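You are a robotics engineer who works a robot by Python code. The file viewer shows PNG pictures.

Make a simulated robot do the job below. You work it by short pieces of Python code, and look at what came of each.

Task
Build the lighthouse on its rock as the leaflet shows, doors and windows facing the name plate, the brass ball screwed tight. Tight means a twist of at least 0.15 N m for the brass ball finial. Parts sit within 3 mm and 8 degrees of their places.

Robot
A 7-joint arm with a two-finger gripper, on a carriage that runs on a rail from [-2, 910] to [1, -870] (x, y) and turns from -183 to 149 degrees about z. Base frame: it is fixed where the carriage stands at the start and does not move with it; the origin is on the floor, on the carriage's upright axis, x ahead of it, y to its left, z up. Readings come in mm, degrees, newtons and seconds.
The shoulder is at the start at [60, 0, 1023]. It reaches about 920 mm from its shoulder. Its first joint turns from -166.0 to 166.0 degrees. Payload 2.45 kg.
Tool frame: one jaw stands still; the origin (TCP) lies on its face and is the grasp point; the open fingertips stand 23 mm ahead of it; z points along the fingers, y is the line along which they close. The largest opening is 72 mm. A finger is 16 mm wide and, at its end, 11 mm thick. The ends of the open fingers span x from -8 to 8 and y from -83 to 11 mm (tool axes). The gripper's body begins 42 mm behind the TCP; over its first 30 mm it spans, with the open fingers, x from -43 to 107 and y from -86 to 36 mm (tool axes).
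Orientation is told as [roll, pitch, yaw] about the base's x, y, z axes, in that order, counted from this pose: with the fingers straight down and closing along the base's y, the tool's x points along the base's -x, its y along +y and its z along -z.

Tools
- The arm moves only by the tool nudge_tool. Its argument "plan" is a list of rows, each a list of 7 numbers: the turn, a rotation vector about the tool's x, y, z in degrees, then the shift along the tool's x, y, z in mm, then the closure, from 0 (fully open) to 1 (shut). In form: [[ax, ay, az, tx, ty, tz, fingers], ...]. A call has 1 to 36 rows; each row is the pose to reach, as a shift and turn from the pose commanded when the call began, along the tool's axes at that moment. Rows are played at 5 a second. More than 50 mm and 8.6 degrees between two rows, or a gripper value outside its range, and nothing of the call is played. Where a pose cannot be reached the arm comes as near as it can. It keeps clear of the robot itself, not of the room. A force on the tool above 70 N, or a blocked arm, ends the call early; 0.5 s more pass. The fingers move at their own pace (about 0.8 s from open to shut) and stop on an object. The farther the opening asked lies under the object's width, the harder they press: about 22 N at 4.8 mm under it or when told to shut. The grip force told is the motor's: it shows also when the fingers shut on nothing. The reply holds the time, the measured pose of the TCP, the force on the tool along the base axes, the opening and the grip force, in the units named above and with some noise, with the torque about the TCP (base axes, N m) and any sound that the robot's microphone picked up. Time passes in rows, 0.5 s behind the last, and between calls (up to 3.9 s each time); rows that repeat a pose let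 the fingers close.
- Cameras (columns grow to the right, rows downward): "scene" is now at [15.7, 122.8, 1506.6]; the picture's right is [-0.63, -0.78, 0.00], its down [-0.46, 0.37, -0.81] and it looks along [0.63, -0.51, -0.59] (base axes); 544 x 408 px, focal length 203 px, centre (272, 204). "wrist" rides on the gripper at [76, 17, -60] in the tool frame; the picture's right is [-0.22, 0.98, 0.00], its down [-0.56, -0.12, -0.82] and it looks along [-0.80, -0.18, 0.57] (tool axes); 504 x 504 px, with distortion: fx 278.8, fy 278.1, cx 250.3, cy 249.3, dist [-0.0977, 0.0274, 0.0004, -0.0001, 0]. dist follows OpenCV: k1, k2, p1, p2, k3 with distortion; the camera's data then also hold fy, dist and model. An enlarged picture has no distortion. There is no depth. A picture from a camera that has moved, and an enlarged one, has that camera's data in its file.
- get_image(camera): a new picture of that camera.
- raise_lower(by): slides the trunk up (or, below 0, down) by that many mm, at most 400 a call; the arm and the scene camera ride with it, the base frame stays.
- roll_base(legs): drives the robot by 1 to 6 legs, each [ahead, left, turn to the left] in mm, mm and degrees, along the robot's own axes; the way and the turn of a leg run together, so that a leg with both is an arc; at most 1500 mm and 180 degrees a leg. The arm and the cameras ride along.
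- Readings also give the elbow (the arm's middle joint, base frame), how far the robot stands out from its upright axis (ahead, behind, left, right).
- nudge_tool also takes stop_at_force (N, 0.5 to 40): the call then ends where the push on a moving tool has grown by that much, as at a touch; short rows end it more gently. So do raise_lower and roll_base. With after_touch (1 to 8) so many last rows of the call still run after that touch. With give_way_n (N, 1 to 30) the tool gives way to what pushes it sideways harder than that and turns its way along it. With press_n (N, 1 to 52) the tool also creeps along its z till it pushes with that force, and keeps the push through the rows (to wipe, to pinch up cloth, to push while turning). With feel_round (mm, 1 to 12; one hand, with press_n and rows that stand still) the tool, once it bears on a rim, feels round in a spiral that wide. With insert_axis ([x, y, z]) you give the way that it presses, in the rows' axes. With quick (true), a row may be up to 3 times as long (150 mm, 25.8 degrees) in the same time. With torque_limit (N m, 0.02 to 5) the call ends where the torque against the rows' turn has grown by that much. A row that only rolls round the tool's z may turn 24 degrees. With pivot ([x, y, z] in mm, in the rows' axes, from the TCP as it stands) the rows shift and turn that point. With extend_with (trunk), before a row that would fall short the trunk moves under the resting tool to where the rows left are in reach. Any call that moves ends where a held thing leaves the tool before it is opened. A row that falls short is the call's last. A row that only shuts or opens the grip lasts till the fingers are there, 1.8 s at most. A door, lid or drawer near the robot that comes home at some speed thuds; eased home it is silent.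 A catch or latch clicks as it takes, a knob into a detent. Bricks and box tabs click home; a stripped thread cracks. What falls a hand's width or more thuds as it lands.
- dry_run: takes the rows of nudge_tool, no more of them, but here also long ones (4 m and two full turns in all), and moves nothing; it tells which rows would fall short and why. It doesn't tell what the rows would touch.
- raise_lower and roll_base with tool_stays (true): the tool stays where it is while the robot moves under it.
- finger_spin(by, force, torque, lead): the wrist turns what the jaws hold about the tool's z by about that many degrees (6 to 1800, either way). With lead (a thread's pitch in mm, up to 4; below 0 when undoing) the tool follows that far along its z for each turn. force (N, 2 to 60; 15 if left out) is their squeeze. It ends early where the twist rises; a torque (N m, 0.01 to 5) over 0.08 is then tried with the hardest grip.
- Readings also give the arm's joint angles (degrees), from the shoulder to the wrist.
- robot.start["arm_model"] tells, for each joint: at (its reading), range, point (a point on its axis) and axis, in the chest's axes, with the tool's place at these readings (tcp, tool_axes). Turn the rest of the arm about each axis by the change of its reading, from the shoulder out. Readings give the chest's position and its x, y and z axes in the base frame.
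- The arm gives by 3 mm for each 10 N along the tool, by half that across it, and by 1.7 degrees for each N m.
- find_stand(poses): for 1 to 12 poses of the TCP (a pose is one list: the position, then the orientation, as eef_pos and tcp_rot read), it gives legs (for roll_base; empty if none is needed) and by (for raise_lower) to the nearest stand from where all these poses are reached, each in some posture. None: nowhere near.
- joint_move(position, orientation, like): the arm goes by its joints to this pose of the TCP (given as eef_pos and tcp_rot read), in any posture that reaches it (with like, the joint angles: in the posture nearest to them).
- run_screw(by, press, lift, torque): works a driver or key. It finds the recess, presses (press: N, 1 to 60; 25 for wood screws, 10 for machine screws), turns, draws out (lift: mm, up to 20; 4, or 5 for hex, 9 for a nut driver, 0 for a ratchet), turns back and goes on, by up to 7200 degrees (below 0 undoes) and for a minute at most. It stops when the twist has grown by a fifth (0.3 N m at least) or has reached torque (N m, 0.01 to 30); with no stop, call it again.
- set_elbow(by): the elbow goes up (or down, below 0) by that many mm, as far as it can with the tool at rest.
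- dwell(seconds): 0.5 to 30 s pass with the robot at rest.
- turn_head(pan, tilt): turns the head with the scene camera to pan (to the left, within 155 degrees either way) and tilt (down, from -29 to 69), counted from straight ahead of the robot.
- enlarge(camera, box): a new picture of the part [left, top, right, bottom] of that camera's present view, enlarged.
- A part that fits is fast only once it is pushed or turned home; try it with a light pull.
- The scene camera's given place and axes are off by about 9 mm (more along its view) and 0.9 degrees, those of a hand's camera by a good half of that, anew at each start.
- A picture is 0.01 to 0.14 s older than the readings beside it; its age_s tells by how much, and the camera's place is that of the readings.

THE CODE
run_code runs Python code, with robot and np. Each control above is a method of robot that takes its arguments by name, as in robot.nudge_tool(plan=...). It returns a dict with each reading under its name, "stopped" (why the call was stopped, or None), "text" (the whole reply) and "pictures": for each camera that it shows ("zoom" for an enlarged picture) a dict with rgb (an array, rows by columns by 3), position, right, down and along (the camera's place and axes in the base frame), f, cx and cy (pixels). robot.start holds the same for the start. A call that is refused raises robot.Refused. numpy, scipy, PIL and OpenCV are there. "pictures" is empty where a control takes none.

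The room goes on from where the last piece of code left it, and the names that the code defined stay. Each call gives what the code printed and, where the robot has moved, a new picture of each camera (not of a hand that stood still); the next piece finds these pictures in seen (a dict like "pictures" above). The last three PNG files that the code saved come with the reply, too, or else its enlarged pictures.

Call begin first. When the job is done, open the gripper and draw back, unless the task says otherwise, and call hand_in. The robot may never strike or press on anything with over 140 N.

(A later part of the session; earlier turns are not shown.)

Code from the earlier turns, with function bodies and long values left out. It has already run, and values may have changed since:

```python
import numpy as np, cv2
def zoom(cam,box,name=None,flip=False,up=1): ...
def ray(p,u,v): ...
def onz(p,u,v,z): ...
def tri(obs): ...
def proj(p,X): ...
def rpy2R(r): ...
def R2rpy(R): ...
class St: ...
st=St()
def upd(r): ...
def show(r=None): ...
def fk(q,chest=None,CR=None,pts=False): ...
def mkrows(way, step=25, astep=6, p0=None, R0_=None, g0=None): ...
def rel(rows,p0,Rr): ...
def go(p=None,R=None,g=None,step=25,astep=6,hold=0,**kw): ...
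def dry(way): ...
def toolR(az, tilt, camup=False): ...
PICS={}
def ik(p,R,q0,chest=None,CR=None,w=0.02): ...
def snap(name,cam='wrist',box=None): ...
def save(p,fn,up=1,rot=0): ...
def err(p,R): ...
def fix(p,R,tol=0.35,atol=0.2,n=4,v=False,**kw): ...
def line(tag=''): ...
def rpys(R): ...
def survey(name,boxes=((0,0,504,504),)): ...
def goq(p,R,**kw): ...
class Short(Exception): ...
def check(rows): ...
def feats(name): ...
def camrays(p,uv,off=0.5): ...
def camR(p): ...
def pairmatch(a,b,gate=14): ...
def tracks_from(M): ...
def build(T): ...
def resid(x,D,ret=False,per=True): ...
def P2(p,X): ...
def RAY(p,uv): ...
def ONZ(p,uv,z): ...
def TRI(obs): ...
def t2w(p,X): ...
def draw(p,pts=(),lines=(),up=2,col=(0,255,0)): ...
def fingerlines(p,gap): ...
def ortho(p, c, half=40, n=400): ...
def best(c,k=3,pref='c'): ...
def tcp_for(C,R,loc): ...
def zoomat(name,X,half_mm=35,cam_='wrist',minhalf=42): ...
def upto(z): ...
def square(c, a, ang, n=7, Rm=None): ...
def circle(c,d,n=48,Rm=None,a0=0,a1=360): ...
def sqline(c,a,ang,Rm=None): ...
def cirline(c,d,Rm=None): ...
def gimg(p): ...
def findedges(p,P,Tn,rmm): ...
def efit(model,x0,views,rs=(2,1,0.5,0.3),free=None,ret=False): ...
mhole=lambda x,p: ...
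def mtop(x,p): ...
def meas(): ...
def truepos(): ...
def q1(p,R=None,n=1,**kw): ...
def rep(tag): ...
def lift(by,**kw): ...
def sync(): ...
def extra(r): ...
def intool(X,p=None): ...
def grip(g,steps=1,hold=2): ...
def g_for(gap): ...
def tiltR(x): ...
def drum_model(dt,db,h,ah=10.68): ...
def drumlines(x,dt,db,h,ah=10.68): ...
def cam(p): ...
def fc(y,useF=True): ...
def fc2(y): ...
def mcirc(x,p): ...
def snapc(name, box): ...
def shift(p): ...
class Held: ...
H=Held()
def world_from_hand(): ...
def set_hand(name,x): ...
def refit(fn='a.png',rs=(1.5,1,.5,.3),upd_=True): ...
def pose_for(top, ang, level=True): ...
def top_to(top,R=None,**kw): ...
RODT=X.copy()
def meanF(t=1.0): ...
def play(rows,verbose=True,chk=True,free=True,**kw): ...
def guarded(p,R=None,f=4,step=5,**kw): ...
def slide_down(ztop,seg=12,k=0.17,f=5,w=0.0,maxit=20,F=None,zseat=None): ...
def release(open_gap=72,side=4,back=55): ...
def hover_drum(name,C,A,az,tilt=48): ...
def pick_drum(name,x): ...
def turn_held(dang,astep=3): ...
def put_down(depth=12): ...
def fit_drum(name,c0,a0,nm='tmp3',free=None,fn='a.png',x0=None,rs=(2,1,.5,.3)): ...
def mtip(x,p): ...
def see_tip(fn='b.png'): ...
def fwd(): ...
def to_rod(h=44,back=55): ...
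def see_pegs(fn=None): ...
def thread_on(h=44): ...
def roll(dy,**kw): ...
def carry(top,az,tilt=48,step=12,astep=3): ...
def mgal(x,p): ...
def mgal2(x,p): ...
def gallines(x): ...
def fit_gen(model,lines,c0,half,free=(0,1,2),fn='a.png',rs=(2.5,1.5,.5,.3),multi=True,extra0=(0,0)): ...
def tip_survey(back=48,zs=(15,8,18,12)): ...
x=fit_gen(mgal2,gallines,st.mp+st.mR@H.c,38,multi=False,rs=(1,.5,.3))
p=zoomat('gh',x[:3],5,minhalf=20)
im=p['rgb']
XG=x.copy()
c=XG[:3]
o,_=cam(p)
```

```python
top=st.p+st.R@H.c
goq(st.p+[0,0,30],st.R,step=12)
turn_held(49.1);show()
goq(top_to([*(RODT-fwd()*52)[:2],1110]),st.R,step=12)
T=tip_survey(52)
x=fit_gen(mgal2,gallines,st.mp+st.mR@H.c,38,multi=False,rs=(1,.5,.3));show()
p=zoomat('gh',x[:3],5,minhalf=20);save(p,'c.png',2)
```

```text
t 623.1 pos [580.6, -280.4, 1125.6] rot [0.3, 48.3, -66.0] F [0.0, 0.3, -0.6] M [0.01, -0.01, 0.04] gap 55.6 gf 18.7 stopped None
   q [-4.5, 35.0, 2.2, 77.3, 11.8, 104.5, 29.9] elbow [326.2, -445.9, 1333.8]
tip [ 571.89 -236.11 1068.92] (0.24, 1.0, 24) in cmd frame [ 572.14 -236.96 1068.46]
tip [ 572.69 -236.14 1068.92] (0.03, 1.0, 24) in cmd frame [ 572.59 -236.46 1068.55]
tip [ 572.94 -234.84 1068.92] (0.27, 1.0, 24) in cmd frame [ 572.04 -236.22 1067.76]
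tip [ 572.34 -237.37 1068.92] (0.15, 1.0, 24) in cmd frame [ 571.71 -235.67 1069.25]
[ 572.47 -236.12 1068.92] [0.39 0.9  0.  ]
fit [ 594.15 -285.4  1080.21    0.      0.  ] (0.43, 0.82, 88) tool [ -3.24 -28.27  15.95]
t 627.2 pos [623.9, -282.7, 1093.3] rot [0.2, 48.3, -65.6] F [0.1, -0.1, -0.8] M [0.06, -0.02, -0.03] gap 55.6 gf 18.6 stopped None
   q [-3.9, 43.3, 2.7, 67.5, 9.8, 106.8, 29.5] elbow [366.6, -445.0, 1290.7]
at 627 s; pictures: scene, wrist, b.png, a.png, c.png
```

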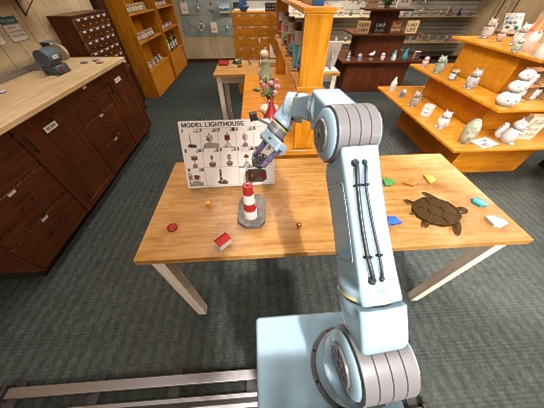

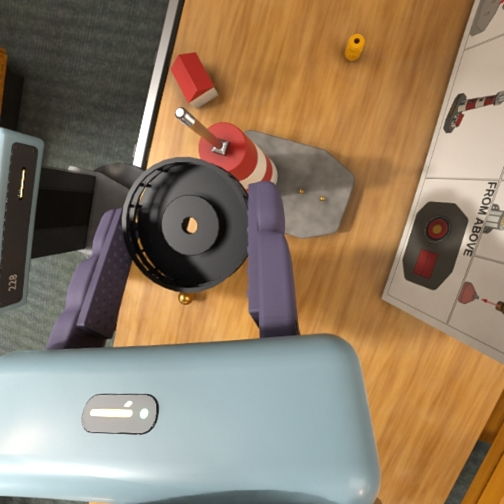

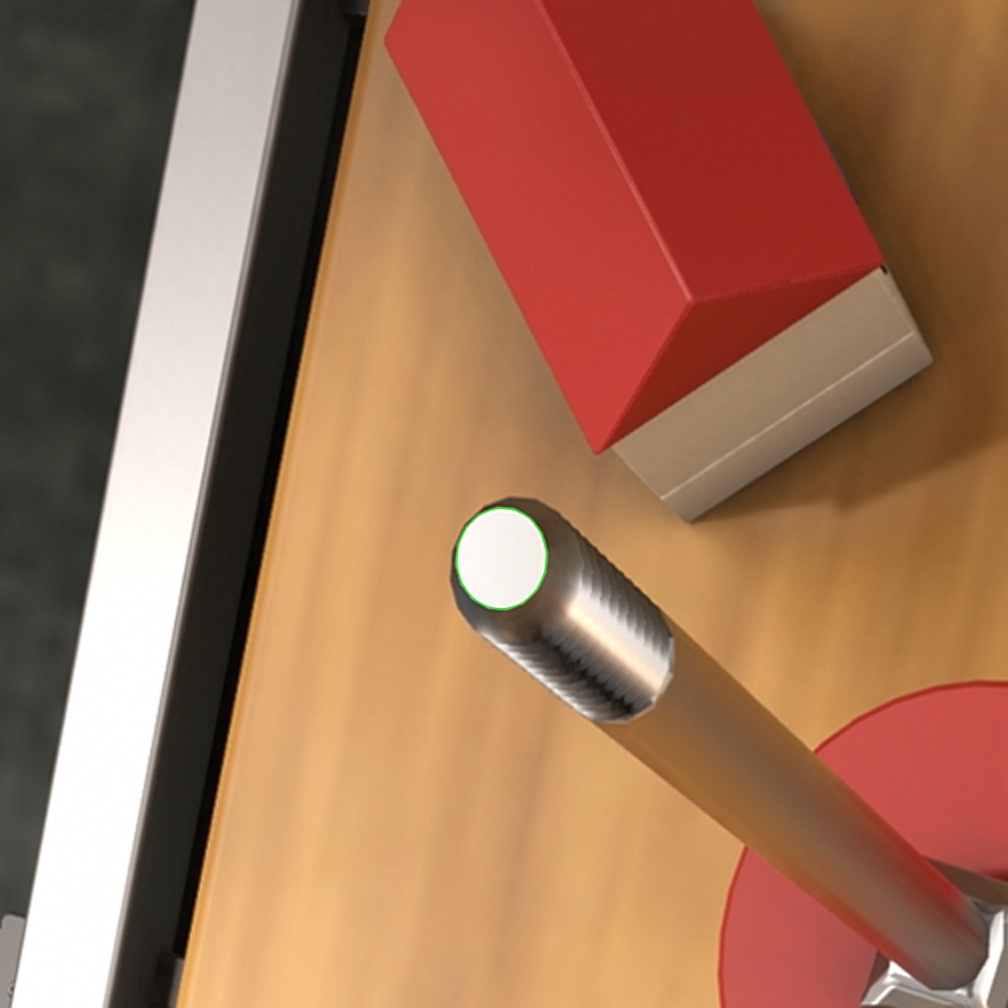

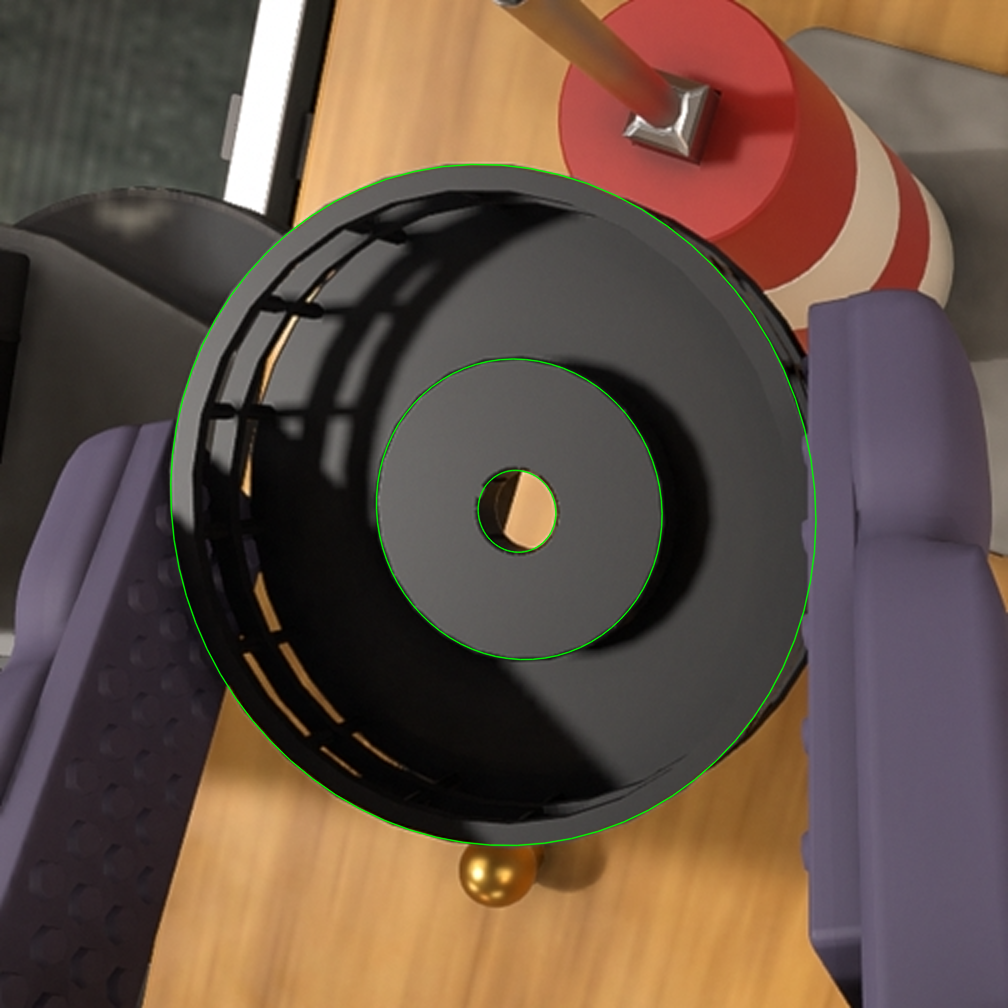

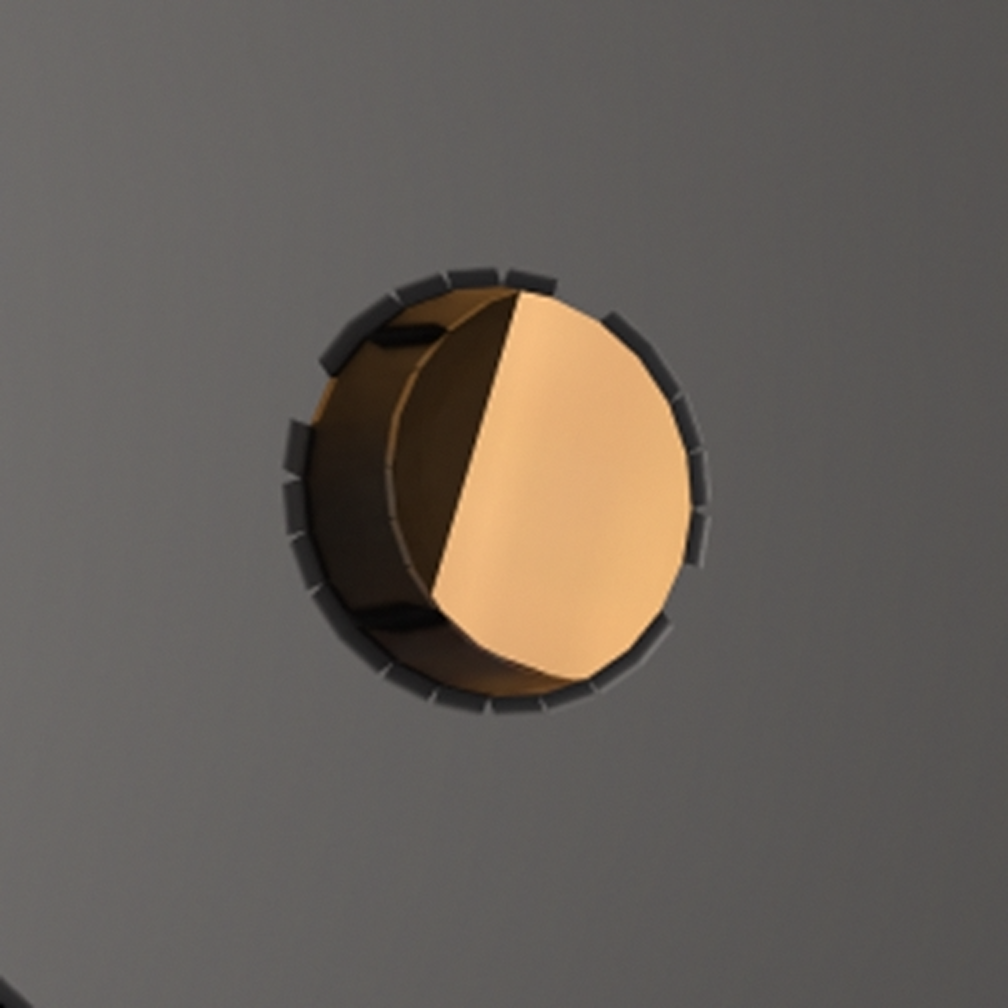

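```python
H.c=np.array([-3.15,-28.15,15.85]);RODT[:2]=[572.3,-236.2]
Rp=st.R.copy()
goq(top_to([*(st.p+st.R@H.c)[:2],RODT[2]+28]),Rp,step=12)
goq(top_to([*RODT[:2],RODT[2]+28]),Rp,step=12)
goq(top_to([*RODT[:2],RODT[2]+18]),Rp,step=12)
r=guarded(top_to([*RODT[:2],RODT[2]-6]),Rp,f=2.5,step=2,free=False)
print(st.mp+st.mR@H.c,meanF())
p=zoomat('gh',st.mp+st.mR@H.c,14);save(p,'a.png',2)
```

```text
STOPPED stopped in row 10: the force on the tool changed by as much as was ask [ 602.2 -233.9 1084.9] [0.3, 0.4, -1.2]
[ 572.57 -236.62 1071.94] [ 0.05  0.15 -0.49]
at 633 s; pictures: scene, wrist, a.png
```

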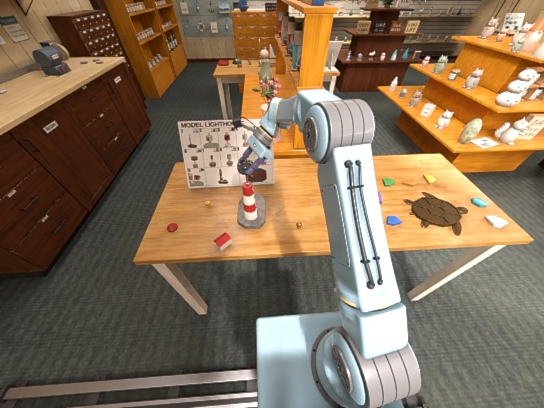

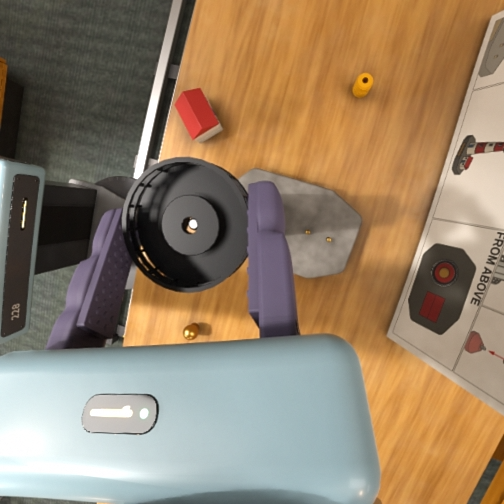

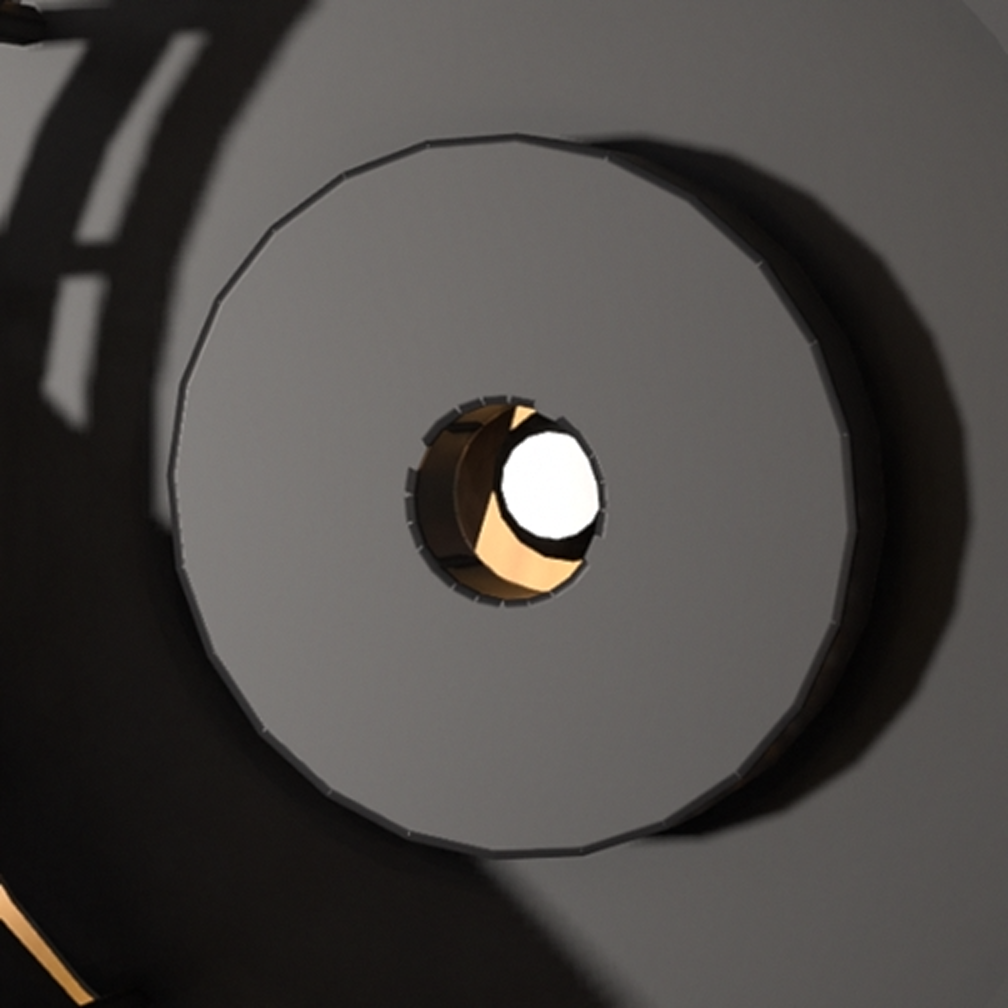

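```python
c=st.mp+st.mR@H.c
print(ONZ(p,(551/2,484/2),c[2]-3.2)-c, ONZ(p,(507/2,502/2),c[2])-c, st.p+st.R@H.c)
r=guarded(top_to([RODT[0]+.2,RODT[1]+.3,RODT[2]-8]),Rp,f=3.5,step=1.5,free=False)
print(st.mp+st.mR@H.c,meanF())
p=zoomat('gh',st.mp+st.mR@H.c,14);save(p,'a.png',2)
```

```text
[ 0.32  0.67 -3.2 ] [-0.02  0.03  0.  ] [ 572.32 -236.18 1071.93]
[ 572.47 -236.32 1061.04] [ 0.1  -0.05 -0.43]
at 636 s; pictures: scene, wrist, a.png
```

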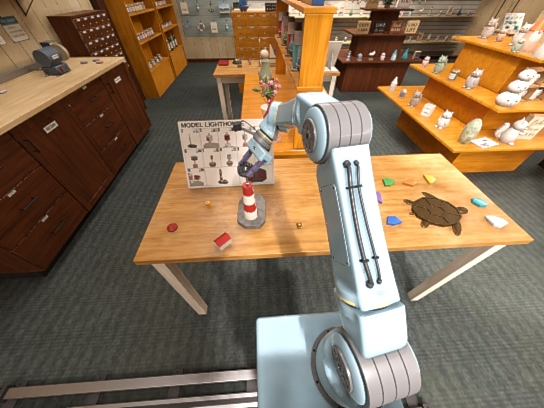

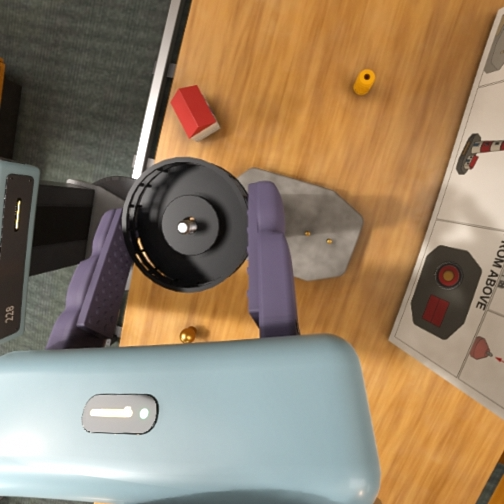

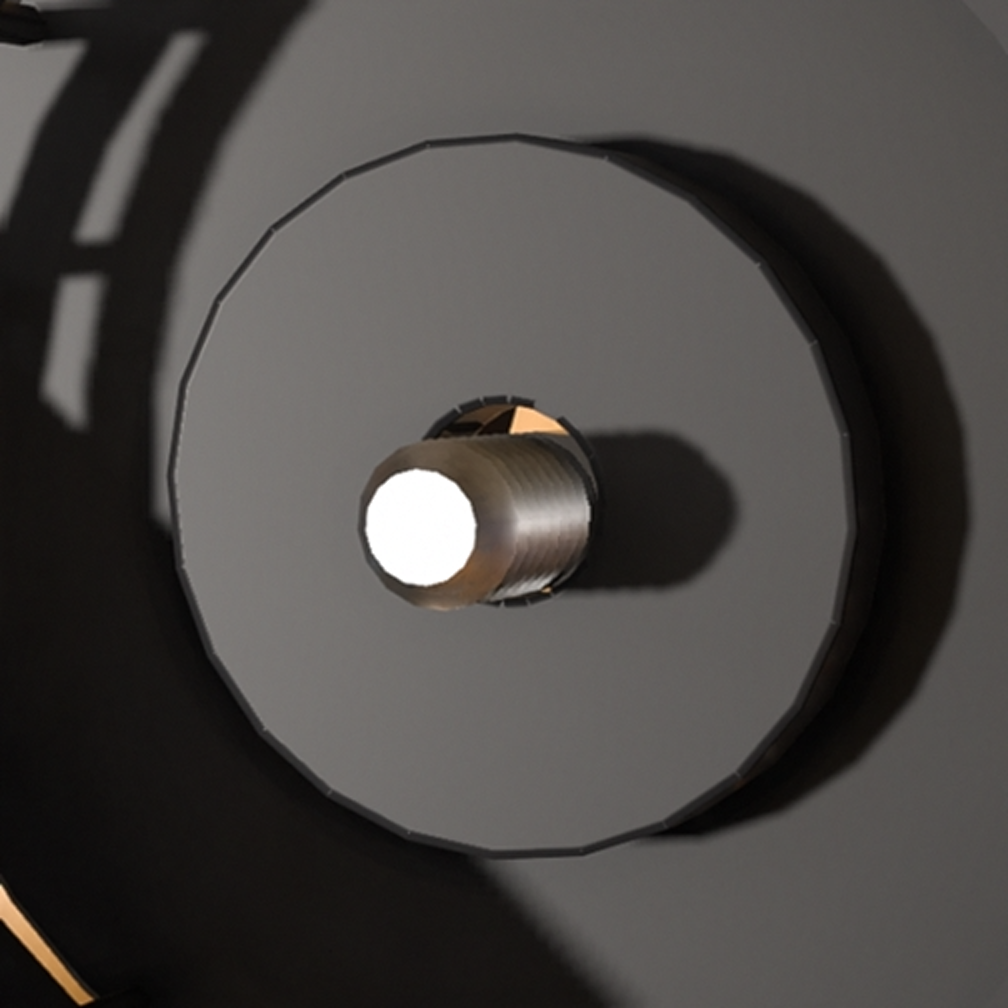

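```python
F=slide_down(1018,w=0.3,seg=11,f=5,zseat=1005.7)
if (st.p+st.R@H.c)[2]<1019: F=slide_down(1000,w=0.3,seg=6,f=4,F=F,zseat=1005.7)
x=fit_gen(mgal2,gallines,st.mp+st.mR@H.c,38,multi=False,rs=(1,.5,.3));show()
s_=zoomat('sz',[573,-236,1010],50,'scene',minhalf=35);save(s_,'c.png',2)
```

```text
top cmd [ 572.5  -235.9  1049.92] read [ 572.17 -236.42 1049.94] F [ 0.02 -0.39 -0.13] gap 55.6 
top cmd [ 572.5  -235.9  1038.92] read [ 572.57 -235.32 1038.64] F [-0.27 -0.38 -0.48] gap 55.6 
top cmd [ 572.5  -235.9  1027.92] read [ 571.67 -236.22 1026.84] F [ 0.31 -0.32 -0.01] gap 55.6 
top cmd [ 572.5 -235.9 1018. ] read [ 571.67 -237.22 1017.84] F [ 0.43  0.01 -0.33] gap 55.6 
reached
top cmd [ 572.5 -235.9 1012. ] read [ 573.27 -235.82 1012.54] F [-0.21 -0.23 -0.16] gap 55.6 
top cmd [ 572.5 -235.9 1012. ] read [ 573.26 -235.67 1012.17] F [ 0.14 -1.18 -0.04] gap 55.6 STOP
top cmd [ 572.52 -236.1  1006.  ] read [ 572.44 -235.21 1006.1 ] F [ 0.   -0.6   1.99] gap 55.6 
top cmd [ 572.52 -236.1  1006.  ] read [ 572.35 -235.46 1006.17] F [ 0.19 -0.07  1.06] gap 55.6 STOP
bears
fit [ 572.28 -235.49 1006.02    0.      0.  ] (0.46, 0.73, 85) tool [ -3.26 -28.22  15.95]
t 650.1 pos [602.0, -232.8, 1019.1] rot [0.1, 48.3, -65.7] F [0.3, 0.0, 0.5] M [-0.05, 0.04, 0.0] gap 55.6 gf 19.1 stopped None
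   q [-8.8, 45.2, 2.3, 77.6, 19.5, 91.6, 30.4] elbow [372.5, -416.2, 1280.0]
at 650 s; pictures: scene, wrist, a.png, c.png
```

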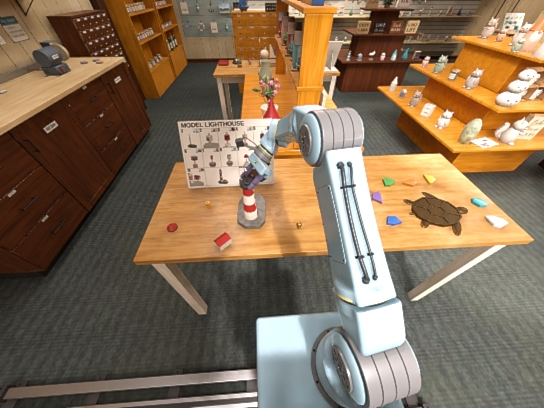

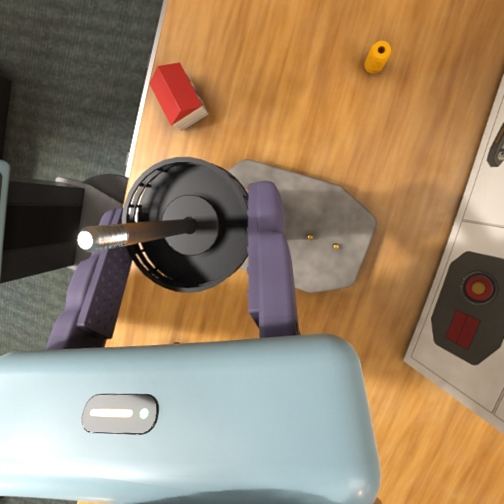

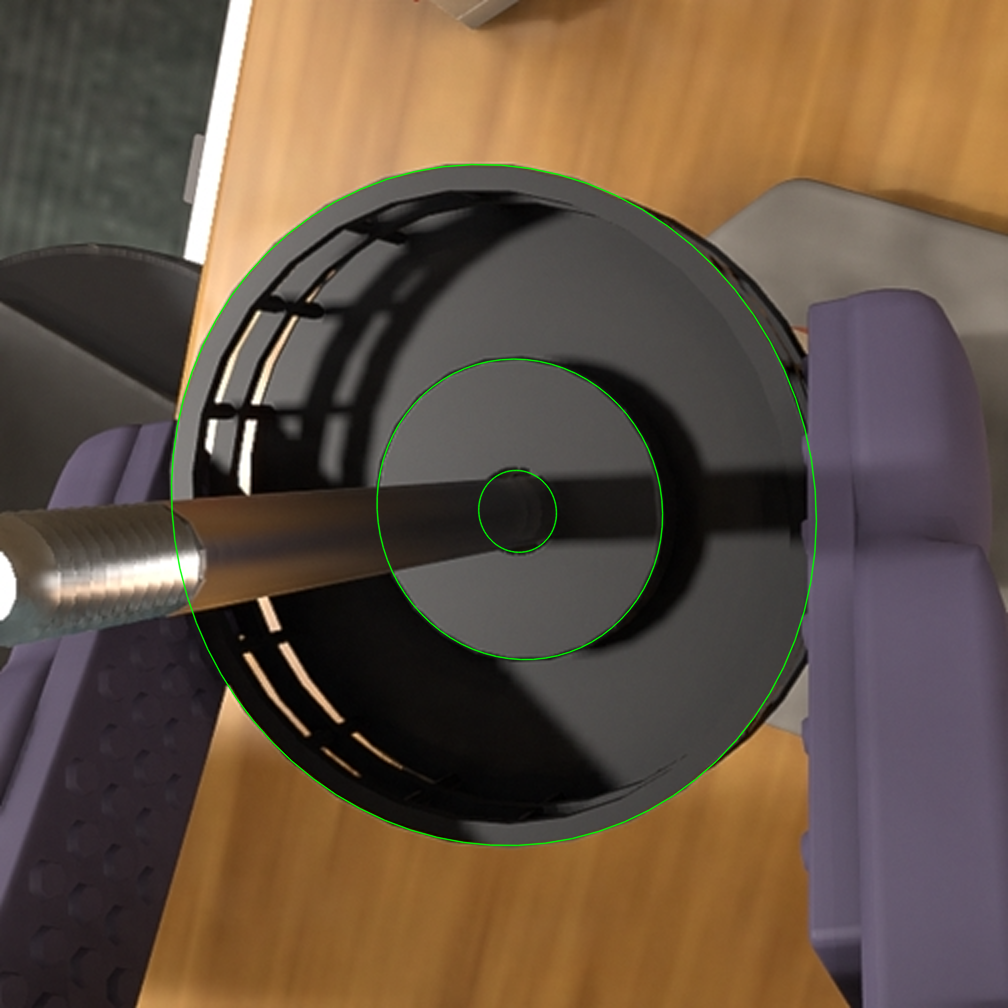

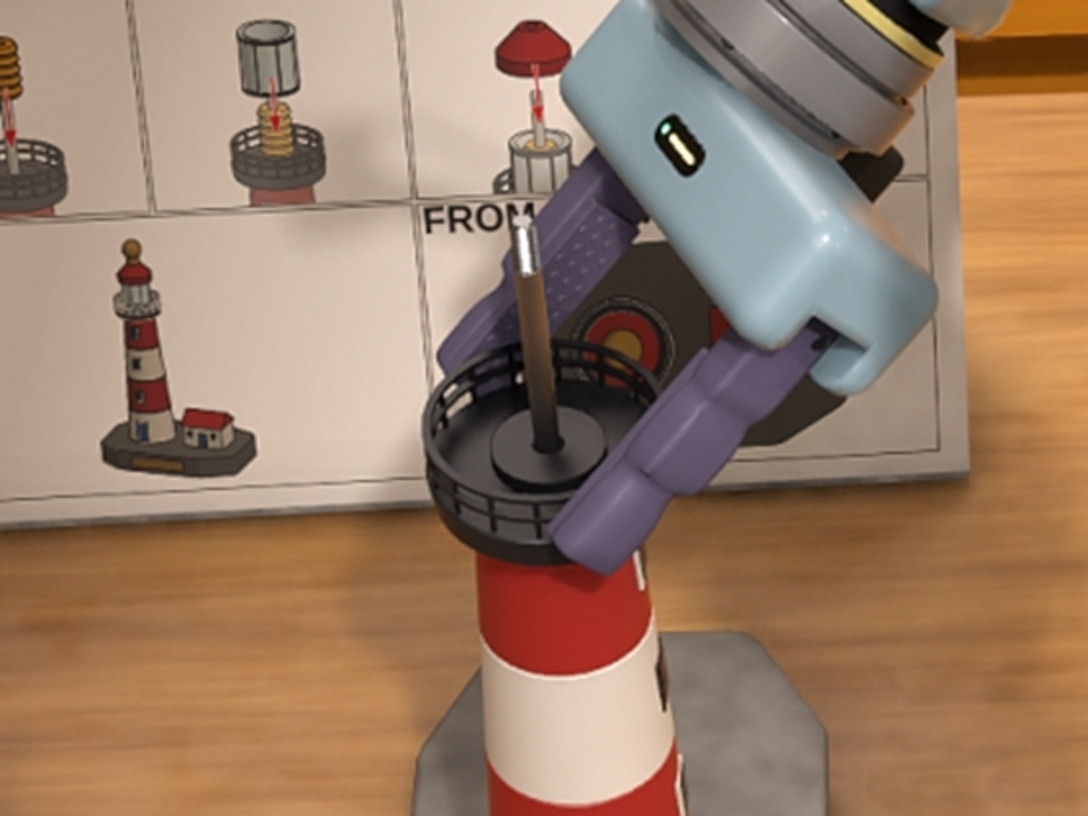

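```python
release(open_gap=70);show()
p=snap('r5');save(p,'c.png',2)
goq([560,-360,1080],toolR(85,48,True),step=20)
goq([440,-390,1030],toolR(55,48,True),step=20,g=g_for(50))
roll(470)
ROOF=np.array([539.2,85.4,820.]);LENS=np.array([651,-45.4,828.])
R=toolR(50,48,True)
goq(tcp_for(ROOF+[0,0,60],R,[0,-35,10]),R,step=20);zoomat('ro0_0',ROOF-[0,0,8],30);zoomat('le0_0',LENS-[0,0,12],24)
goq(tcp_for(ROOF+[-40,-45,40],R,[0,-35,10]),R,step=20);zoomat('ro1_0',ROOF-[0,0,8],30)
goq(tcp_for(LENS+[-40,-30,45],R,[0,-30,10]),R,step=20);zoomat('le1_0',LENS-[0,0,12],24)
goq(tcp_for(LENS+[0,0,40],R,[0,-25,10]),R,step=20);zoomat('le2_0',LENS-[0,0,12],24);show()
save(np.hstack([PICS[k]['rgb'] for k in('ro0_0','ro1_0')]),'a.png')
save(np.hstack([PICS[k]['rgb'] for k in('le1_0','le2_0')]),'b.png')
```

```text
grip 0.02777777777777779 gap 69.7 gf 0.0 F [3.2, 0.1, -0.5] mean force: [1.65, 0.18, 0.16]
t 655.6 pos [623.4, -267.4, 1055.0] rot [0.1, 48.3, -65.6] F [1.0, 0.0, -0.4] M [0.05, 0.0, 0.0] gap 69.7 gf 0.2 stopped None
   q [-5.3, 45.3, 2.5, 70.5, 13.2, 100.9, 29.7] elbow [374.5, -435.3, 1283.2]
None  [-0.3, -12.4, 1.5] [0.0, -11.2, 1023.7] [[0.9997, 0.0241, -0.0001], [-0.0241, 0.9997, -0.0001], [0.0001, 0.0001, 1.0]]
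t 662.3 pos [438.5, 75.2, 1030.4] rot [0.0, 48.0, -124.5] F [-0.4, -0.1, 0.1] M [0.03, 0.01, 0.04] gap 49.8 gf 0.0 stopped None
   q [-3.7, 10.5, -11.0, 140.5, 76.9, 49.4, 28.0] elbow [171.4, -10.9, 1413.0]
TEXT: the wrist leant on something, up to 29 N
TEXT: the wrist leant on something, up to 10 N
t 670.1 pos [663.6, -67.3, 874.0] rot [-0.1, 48.1, -130.0] F [-0.7, -1.0, -0.6] M [0.0, -0.02, 0.02] gap 49.8 gf 0.0 stopped None
   q [9.1, 51.7, -14.4, 97.4, 71.4, 62.4, 26.4] elbow [399.0, -67.2, 1244.5]
at 670 s; pictures: scene, wrist, c.png, a.png, b.png
```

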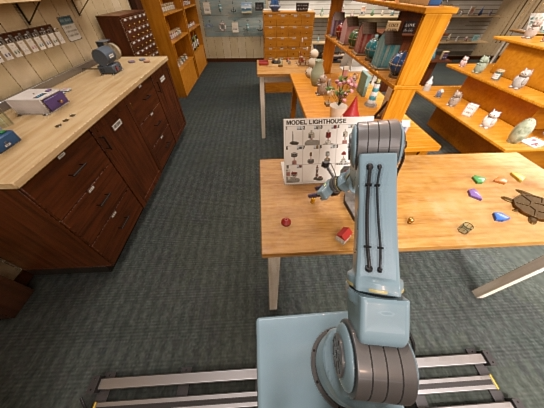

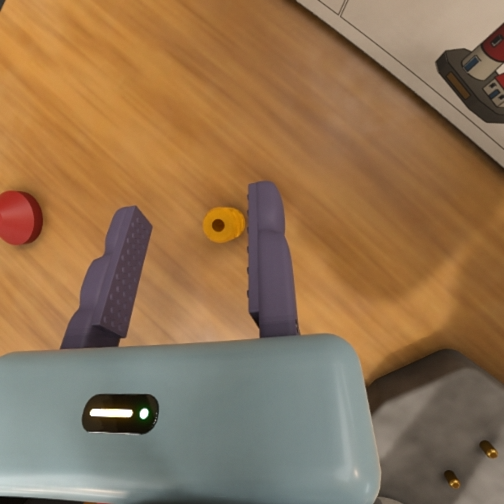

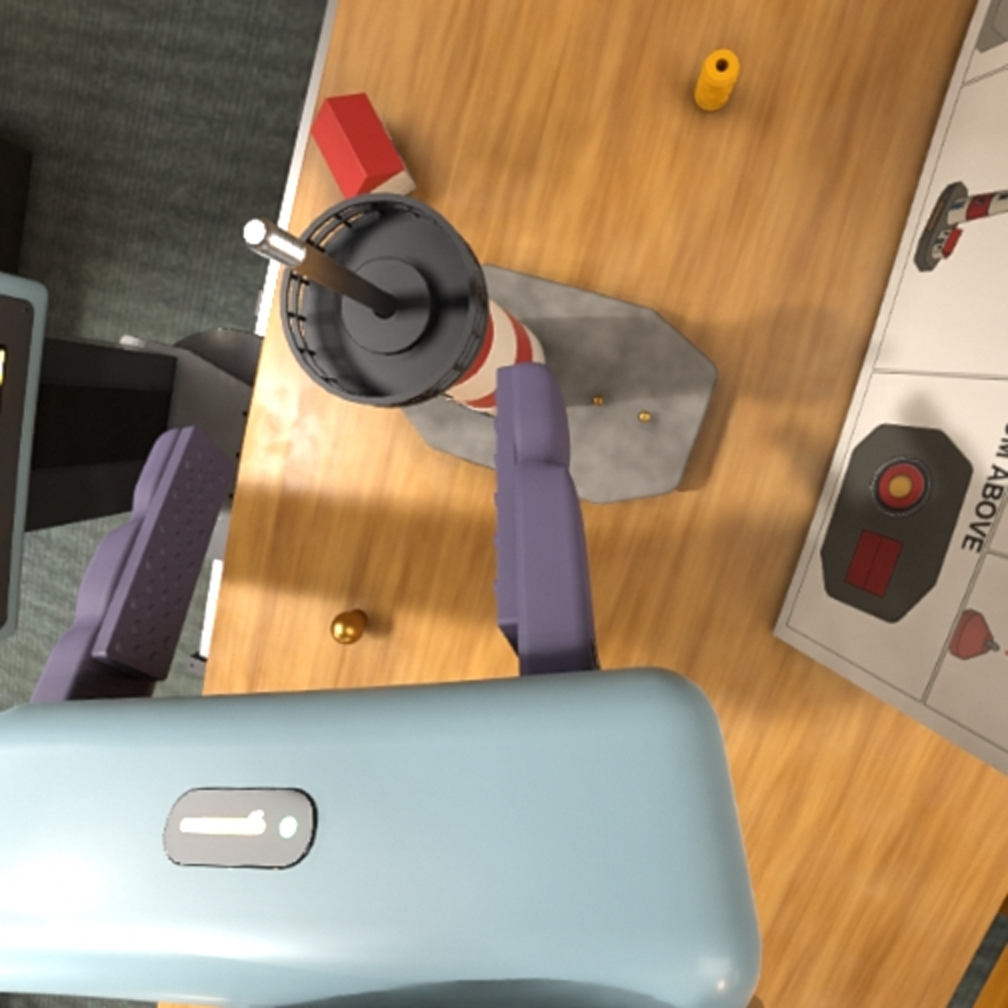

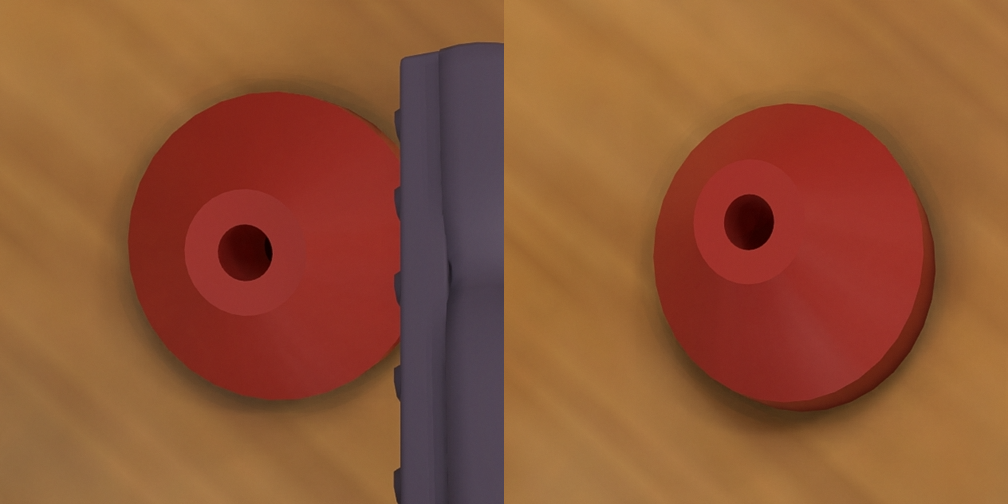

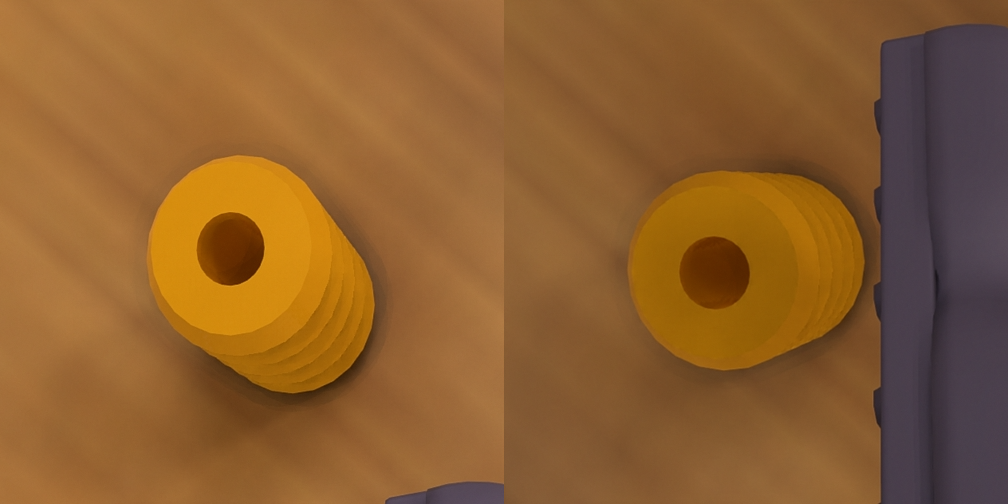

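```python
p=snap('chk');print(ONZ(p,[(452,479),(489,449)],826.5))
out,a=see_pegs('a.png')
_,_,Pj=fk(st.last['joint angles'],pts=True);print(Pj)
s_=zoomat('sz',[573,-200,950],130,'scene',minhalf=45);save(s_,'b.png',2)
r=robot.dwell(seconds=0.5);upd(r);print(r['text'])
```

```text
[[ 628.87 -247.54  826.5 ]
 [ 657.23 -245.13  826.5 ]]
pegs [ 628.76 -247.68  826.5   656.93 -245.23  826.5 ] 28.26970927143096 4.967972794662512
[[  60.28   -8.86  856.2 ]
 [  60.28   -8.86 1024.6 ]
 [ 154.98  -21.69 1100.06]
 [ 397.43  -64.19 1247.04]
 [ 477.07 -102.   1180.31]
 [ 577.71 -170.51  996.65]
 [ 611.22 -130.56  949.95]]
time: 670.6
eef_pos: [663.5, -67.2, 874.1]
tcp_rot: [-0.2, 48.2, -130.0]
ft_force: [-0.6, -0.3, 0.2]
mean force: [0.33, -0.05, -0.19]
moment: [-0.02, -0.01, 0.0]
finger_gap: 49.8
grasp_force: 0.0
joint angles: [9.1, 51.7, -14.3, 97.5, 71.4, 62.4, 26.3]
elbow: [394.9, -65.6, 1245.7]
trunk travel left (down, up): [-507.0, 83.0]
robot x, y, heading: [-0.2, -12.0, 1.5]
stands out: [698.0, 228.0, 1133.0, 1071.0]
chest position: [0.3, -10.3, 1024.6]
chest axes: [[0.9997, 0.0241, 0.0], [-0.0241, 0.9997, 0.0], [0.0, 0.0, 1.0]]
head pan, tilt: [-5.0, 48.0]
at 671 s; pictures: scene, wrist, a.png, b.png
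```

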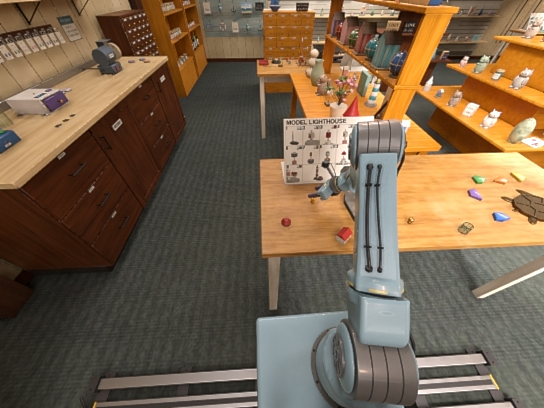

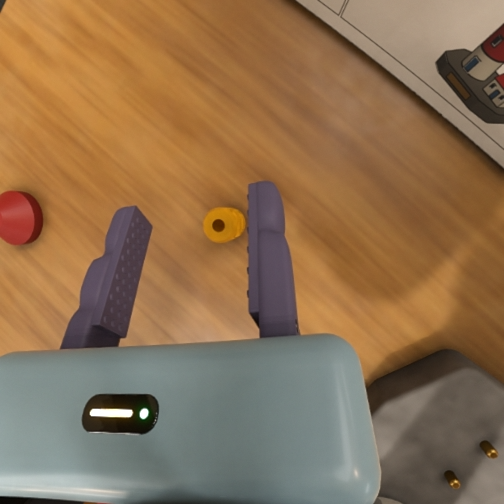

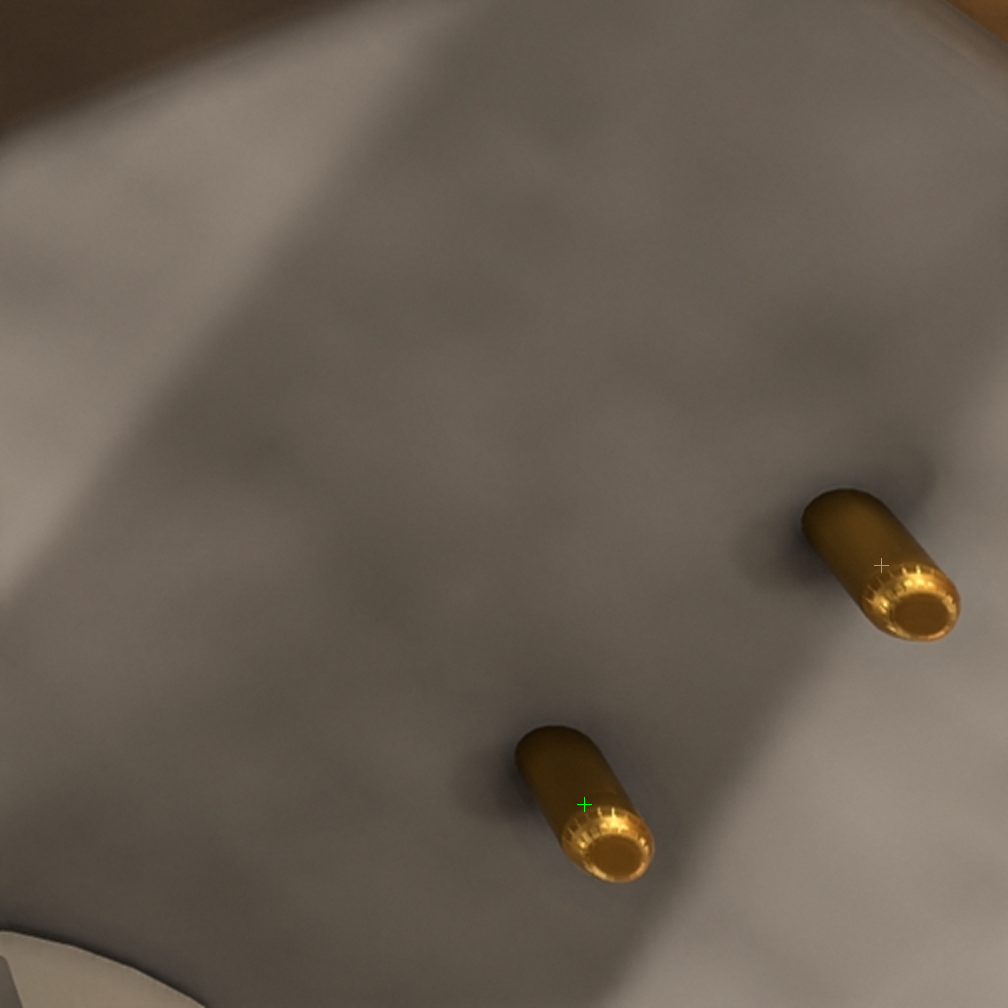

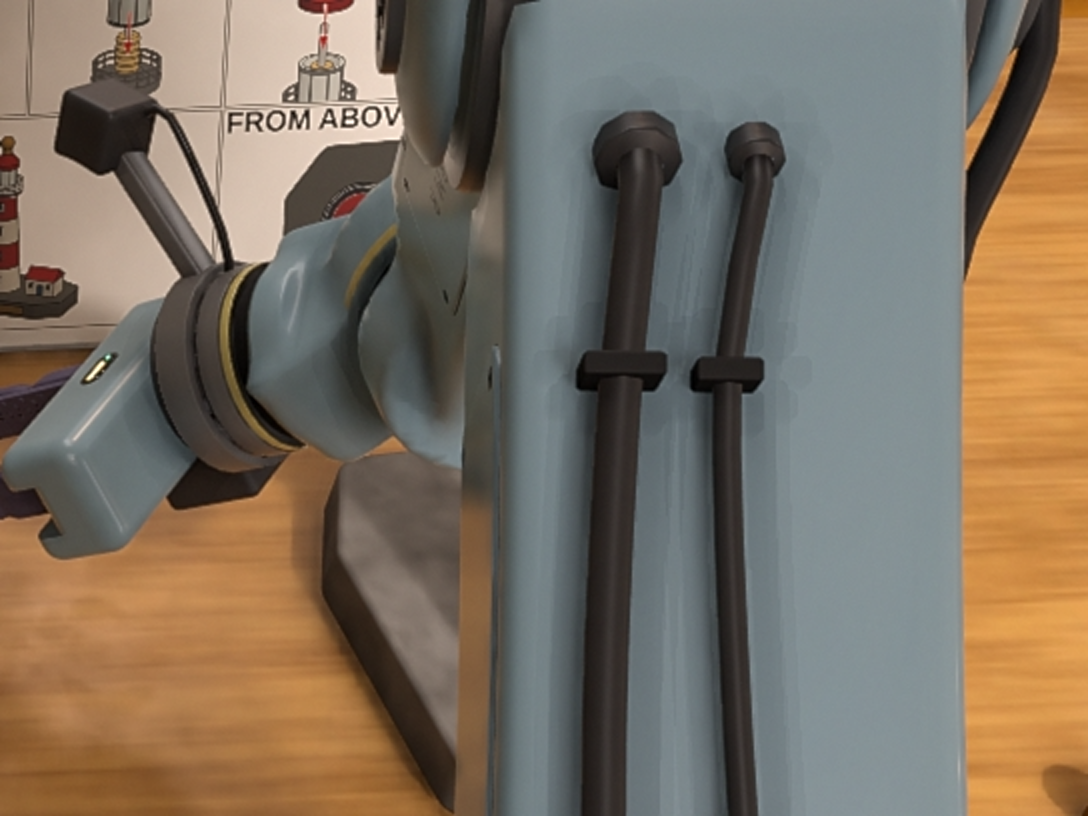

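```python
r=go(st.p+[0,40,0],step=3,verbose=False);print(extra(r))
r=go(st.p+[-60,120,60],step=10,verbose=False);print(extra(r))
r=go([520,250,1000],toolR(50,48,True),step=20,verbose=False);print(extra(r));show()
p=snap('s6','scene')
s_=zoomat('sz',[570,-245,940],170,'scene',minhalf=45);save(s_,'b.png',2)
```

```text
t 679.4 pos [518.8, 248.8, 1000.4] rot [-0.1, 48.2, -130.0] F [0.2, 0.2, 0.7] M [0.02, -0.01, 0.0] gap 49.8 gf 0.1 stopped None
   q [-28.6, 24.5, -9.2, 124.4, 111.4, 31.6, 32.5] elbow [240.1, 84.3, 1376.0]
at 679 s; pictures: scene, wrist, b.png
```

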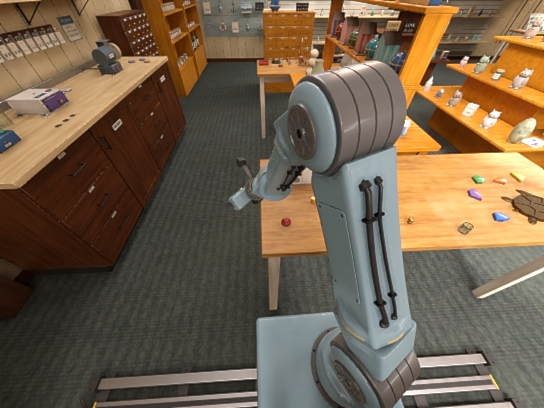

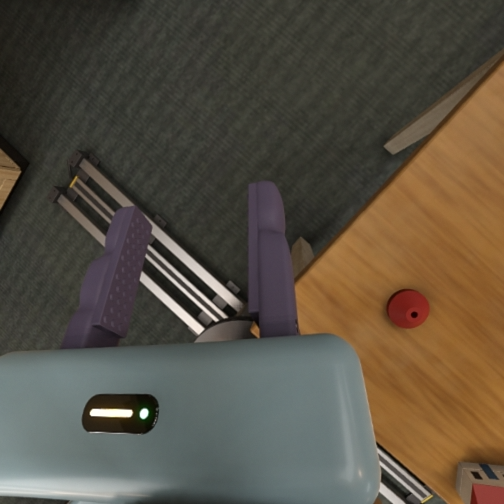

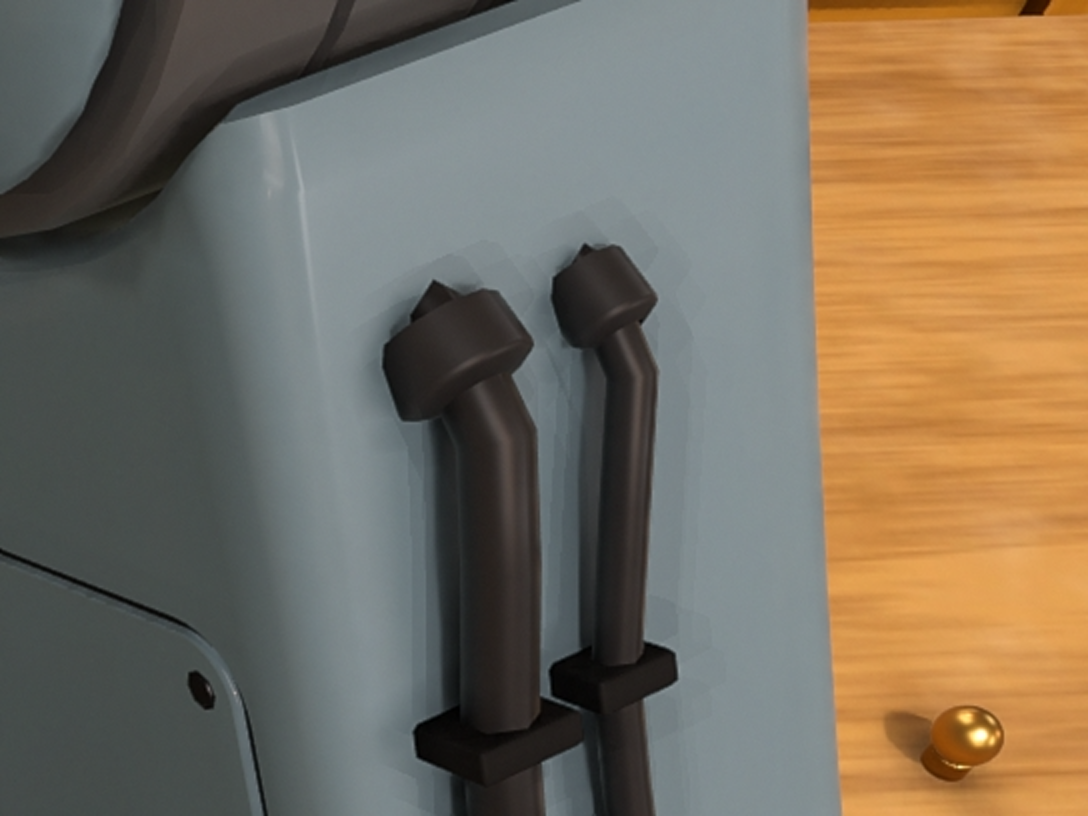

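```python
TOW=np.array([565.5,-253.2]);TOWTOP=1070
def tower_d(P):
    P=np.atleast_2d(P);r=np.linalg.norm(P[:,:2]-TOW,axis=1)
    d1=np.hypot(np.maximum(r-29,0),np.maximum(P[:,2]-1016,0));d2=np.hypot(np.maximum(r-TOWR2,0),np.maximum(P[:,2]-TOWTOP,0))
    return np.minimum(d1,d2)
TOWR2=4
LF0=np.array([770.,0,799]);LFd=np.array([100,0,291.]);LFn=np.array([-291,0,100.])/np.hypot(291,100)
def leaf_d(P):
    P=np.atleast_2d(P);s=np.clip((P-LF0)@LFd/(LFd@LFd),0,1);Q=LF0+s[:,None]*LFd;Q[:,1]=np.clip(P[:,1],-360,75)
    return np.linalg.norm(P-Q,axis=1)
def clearance(rows):
    q=np.array(st.last['joint angles'],float);worst={'tower':(1e9,),'leaf':(1e9,)}
    idx=np.unique(np.linspace(0,len(rows)-1,min(8,len(rows))).round().astype(int))
    for i in idx:
        p,R,_=rows[i];q,e=ik(p,R,q);_,_,Pj=fk(q,pts=True);W=p-R[:,2]*181.6
        S=[(W+(Pj[3]-W)*t,62) for t in(0,.15,.3,.5)]+[(p-R[:,2]*135,52),(p-R[:,2]*100,42)]
        for k,f in(('tower',tower_d),('leaf',leaf_d)):
            d=min(f(c)[0]-r for c,r in S)
            if d<worst[k][0]: worst[k]=(round(float(d),1),int(i))
    return worst
_check0=check
def check(rows):
    w=clearance(rows)
    if min(w['tower'][0],w['leaf'][0])<CLR['min']: return 'too close: %s'%w
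    return _check0(rows)
CLR={'min':12}
goq([420,0,1130],toolR(55,48,True),step=25)
goq([430,-400,1130],toolR(55,48,True),step=25);show()
goq([520,-400,1100],toolR(75,55,True),step=25);show()
p=snap('s7','scene')
s_=zoomat('sz',[570,-245,940],170,'scene',minhalf=45);save(s_,'b.png',2)
p=zoomat('tw',[570,-250,930],130);save(p,'a.png',2)
```

```text
t 686.2 pos [432.8, -398.7, 1130.6] rot [0.0, 48.3, -124.9] F [-0.1, 0.1, -0.1] M [-0.02, 0.0, 0.03] gap 49.8 gf 0.1 stopped None
   q [45.2, 37.5, -27.1, 76.2, 9.6, 126.7, 5.2] elbow [248.6, -210.7, 1327.6]
t 687.6 pos [521.8, -401.9, 1097.9] rot [0.4, 54.9, -104.2] F [-0.8, -0.1, -0.2] M [0.01, 0.03, 0.01] gap 49.8 gf 0.1 stopped None
   q [51.2, 55.8, -5.1, 44.1, -14.2, 151.1, -5.8] elbow [287.0, -286.0, 1219.7]
at 688 s; pictures: scene, wrist, b.png, a.png
```

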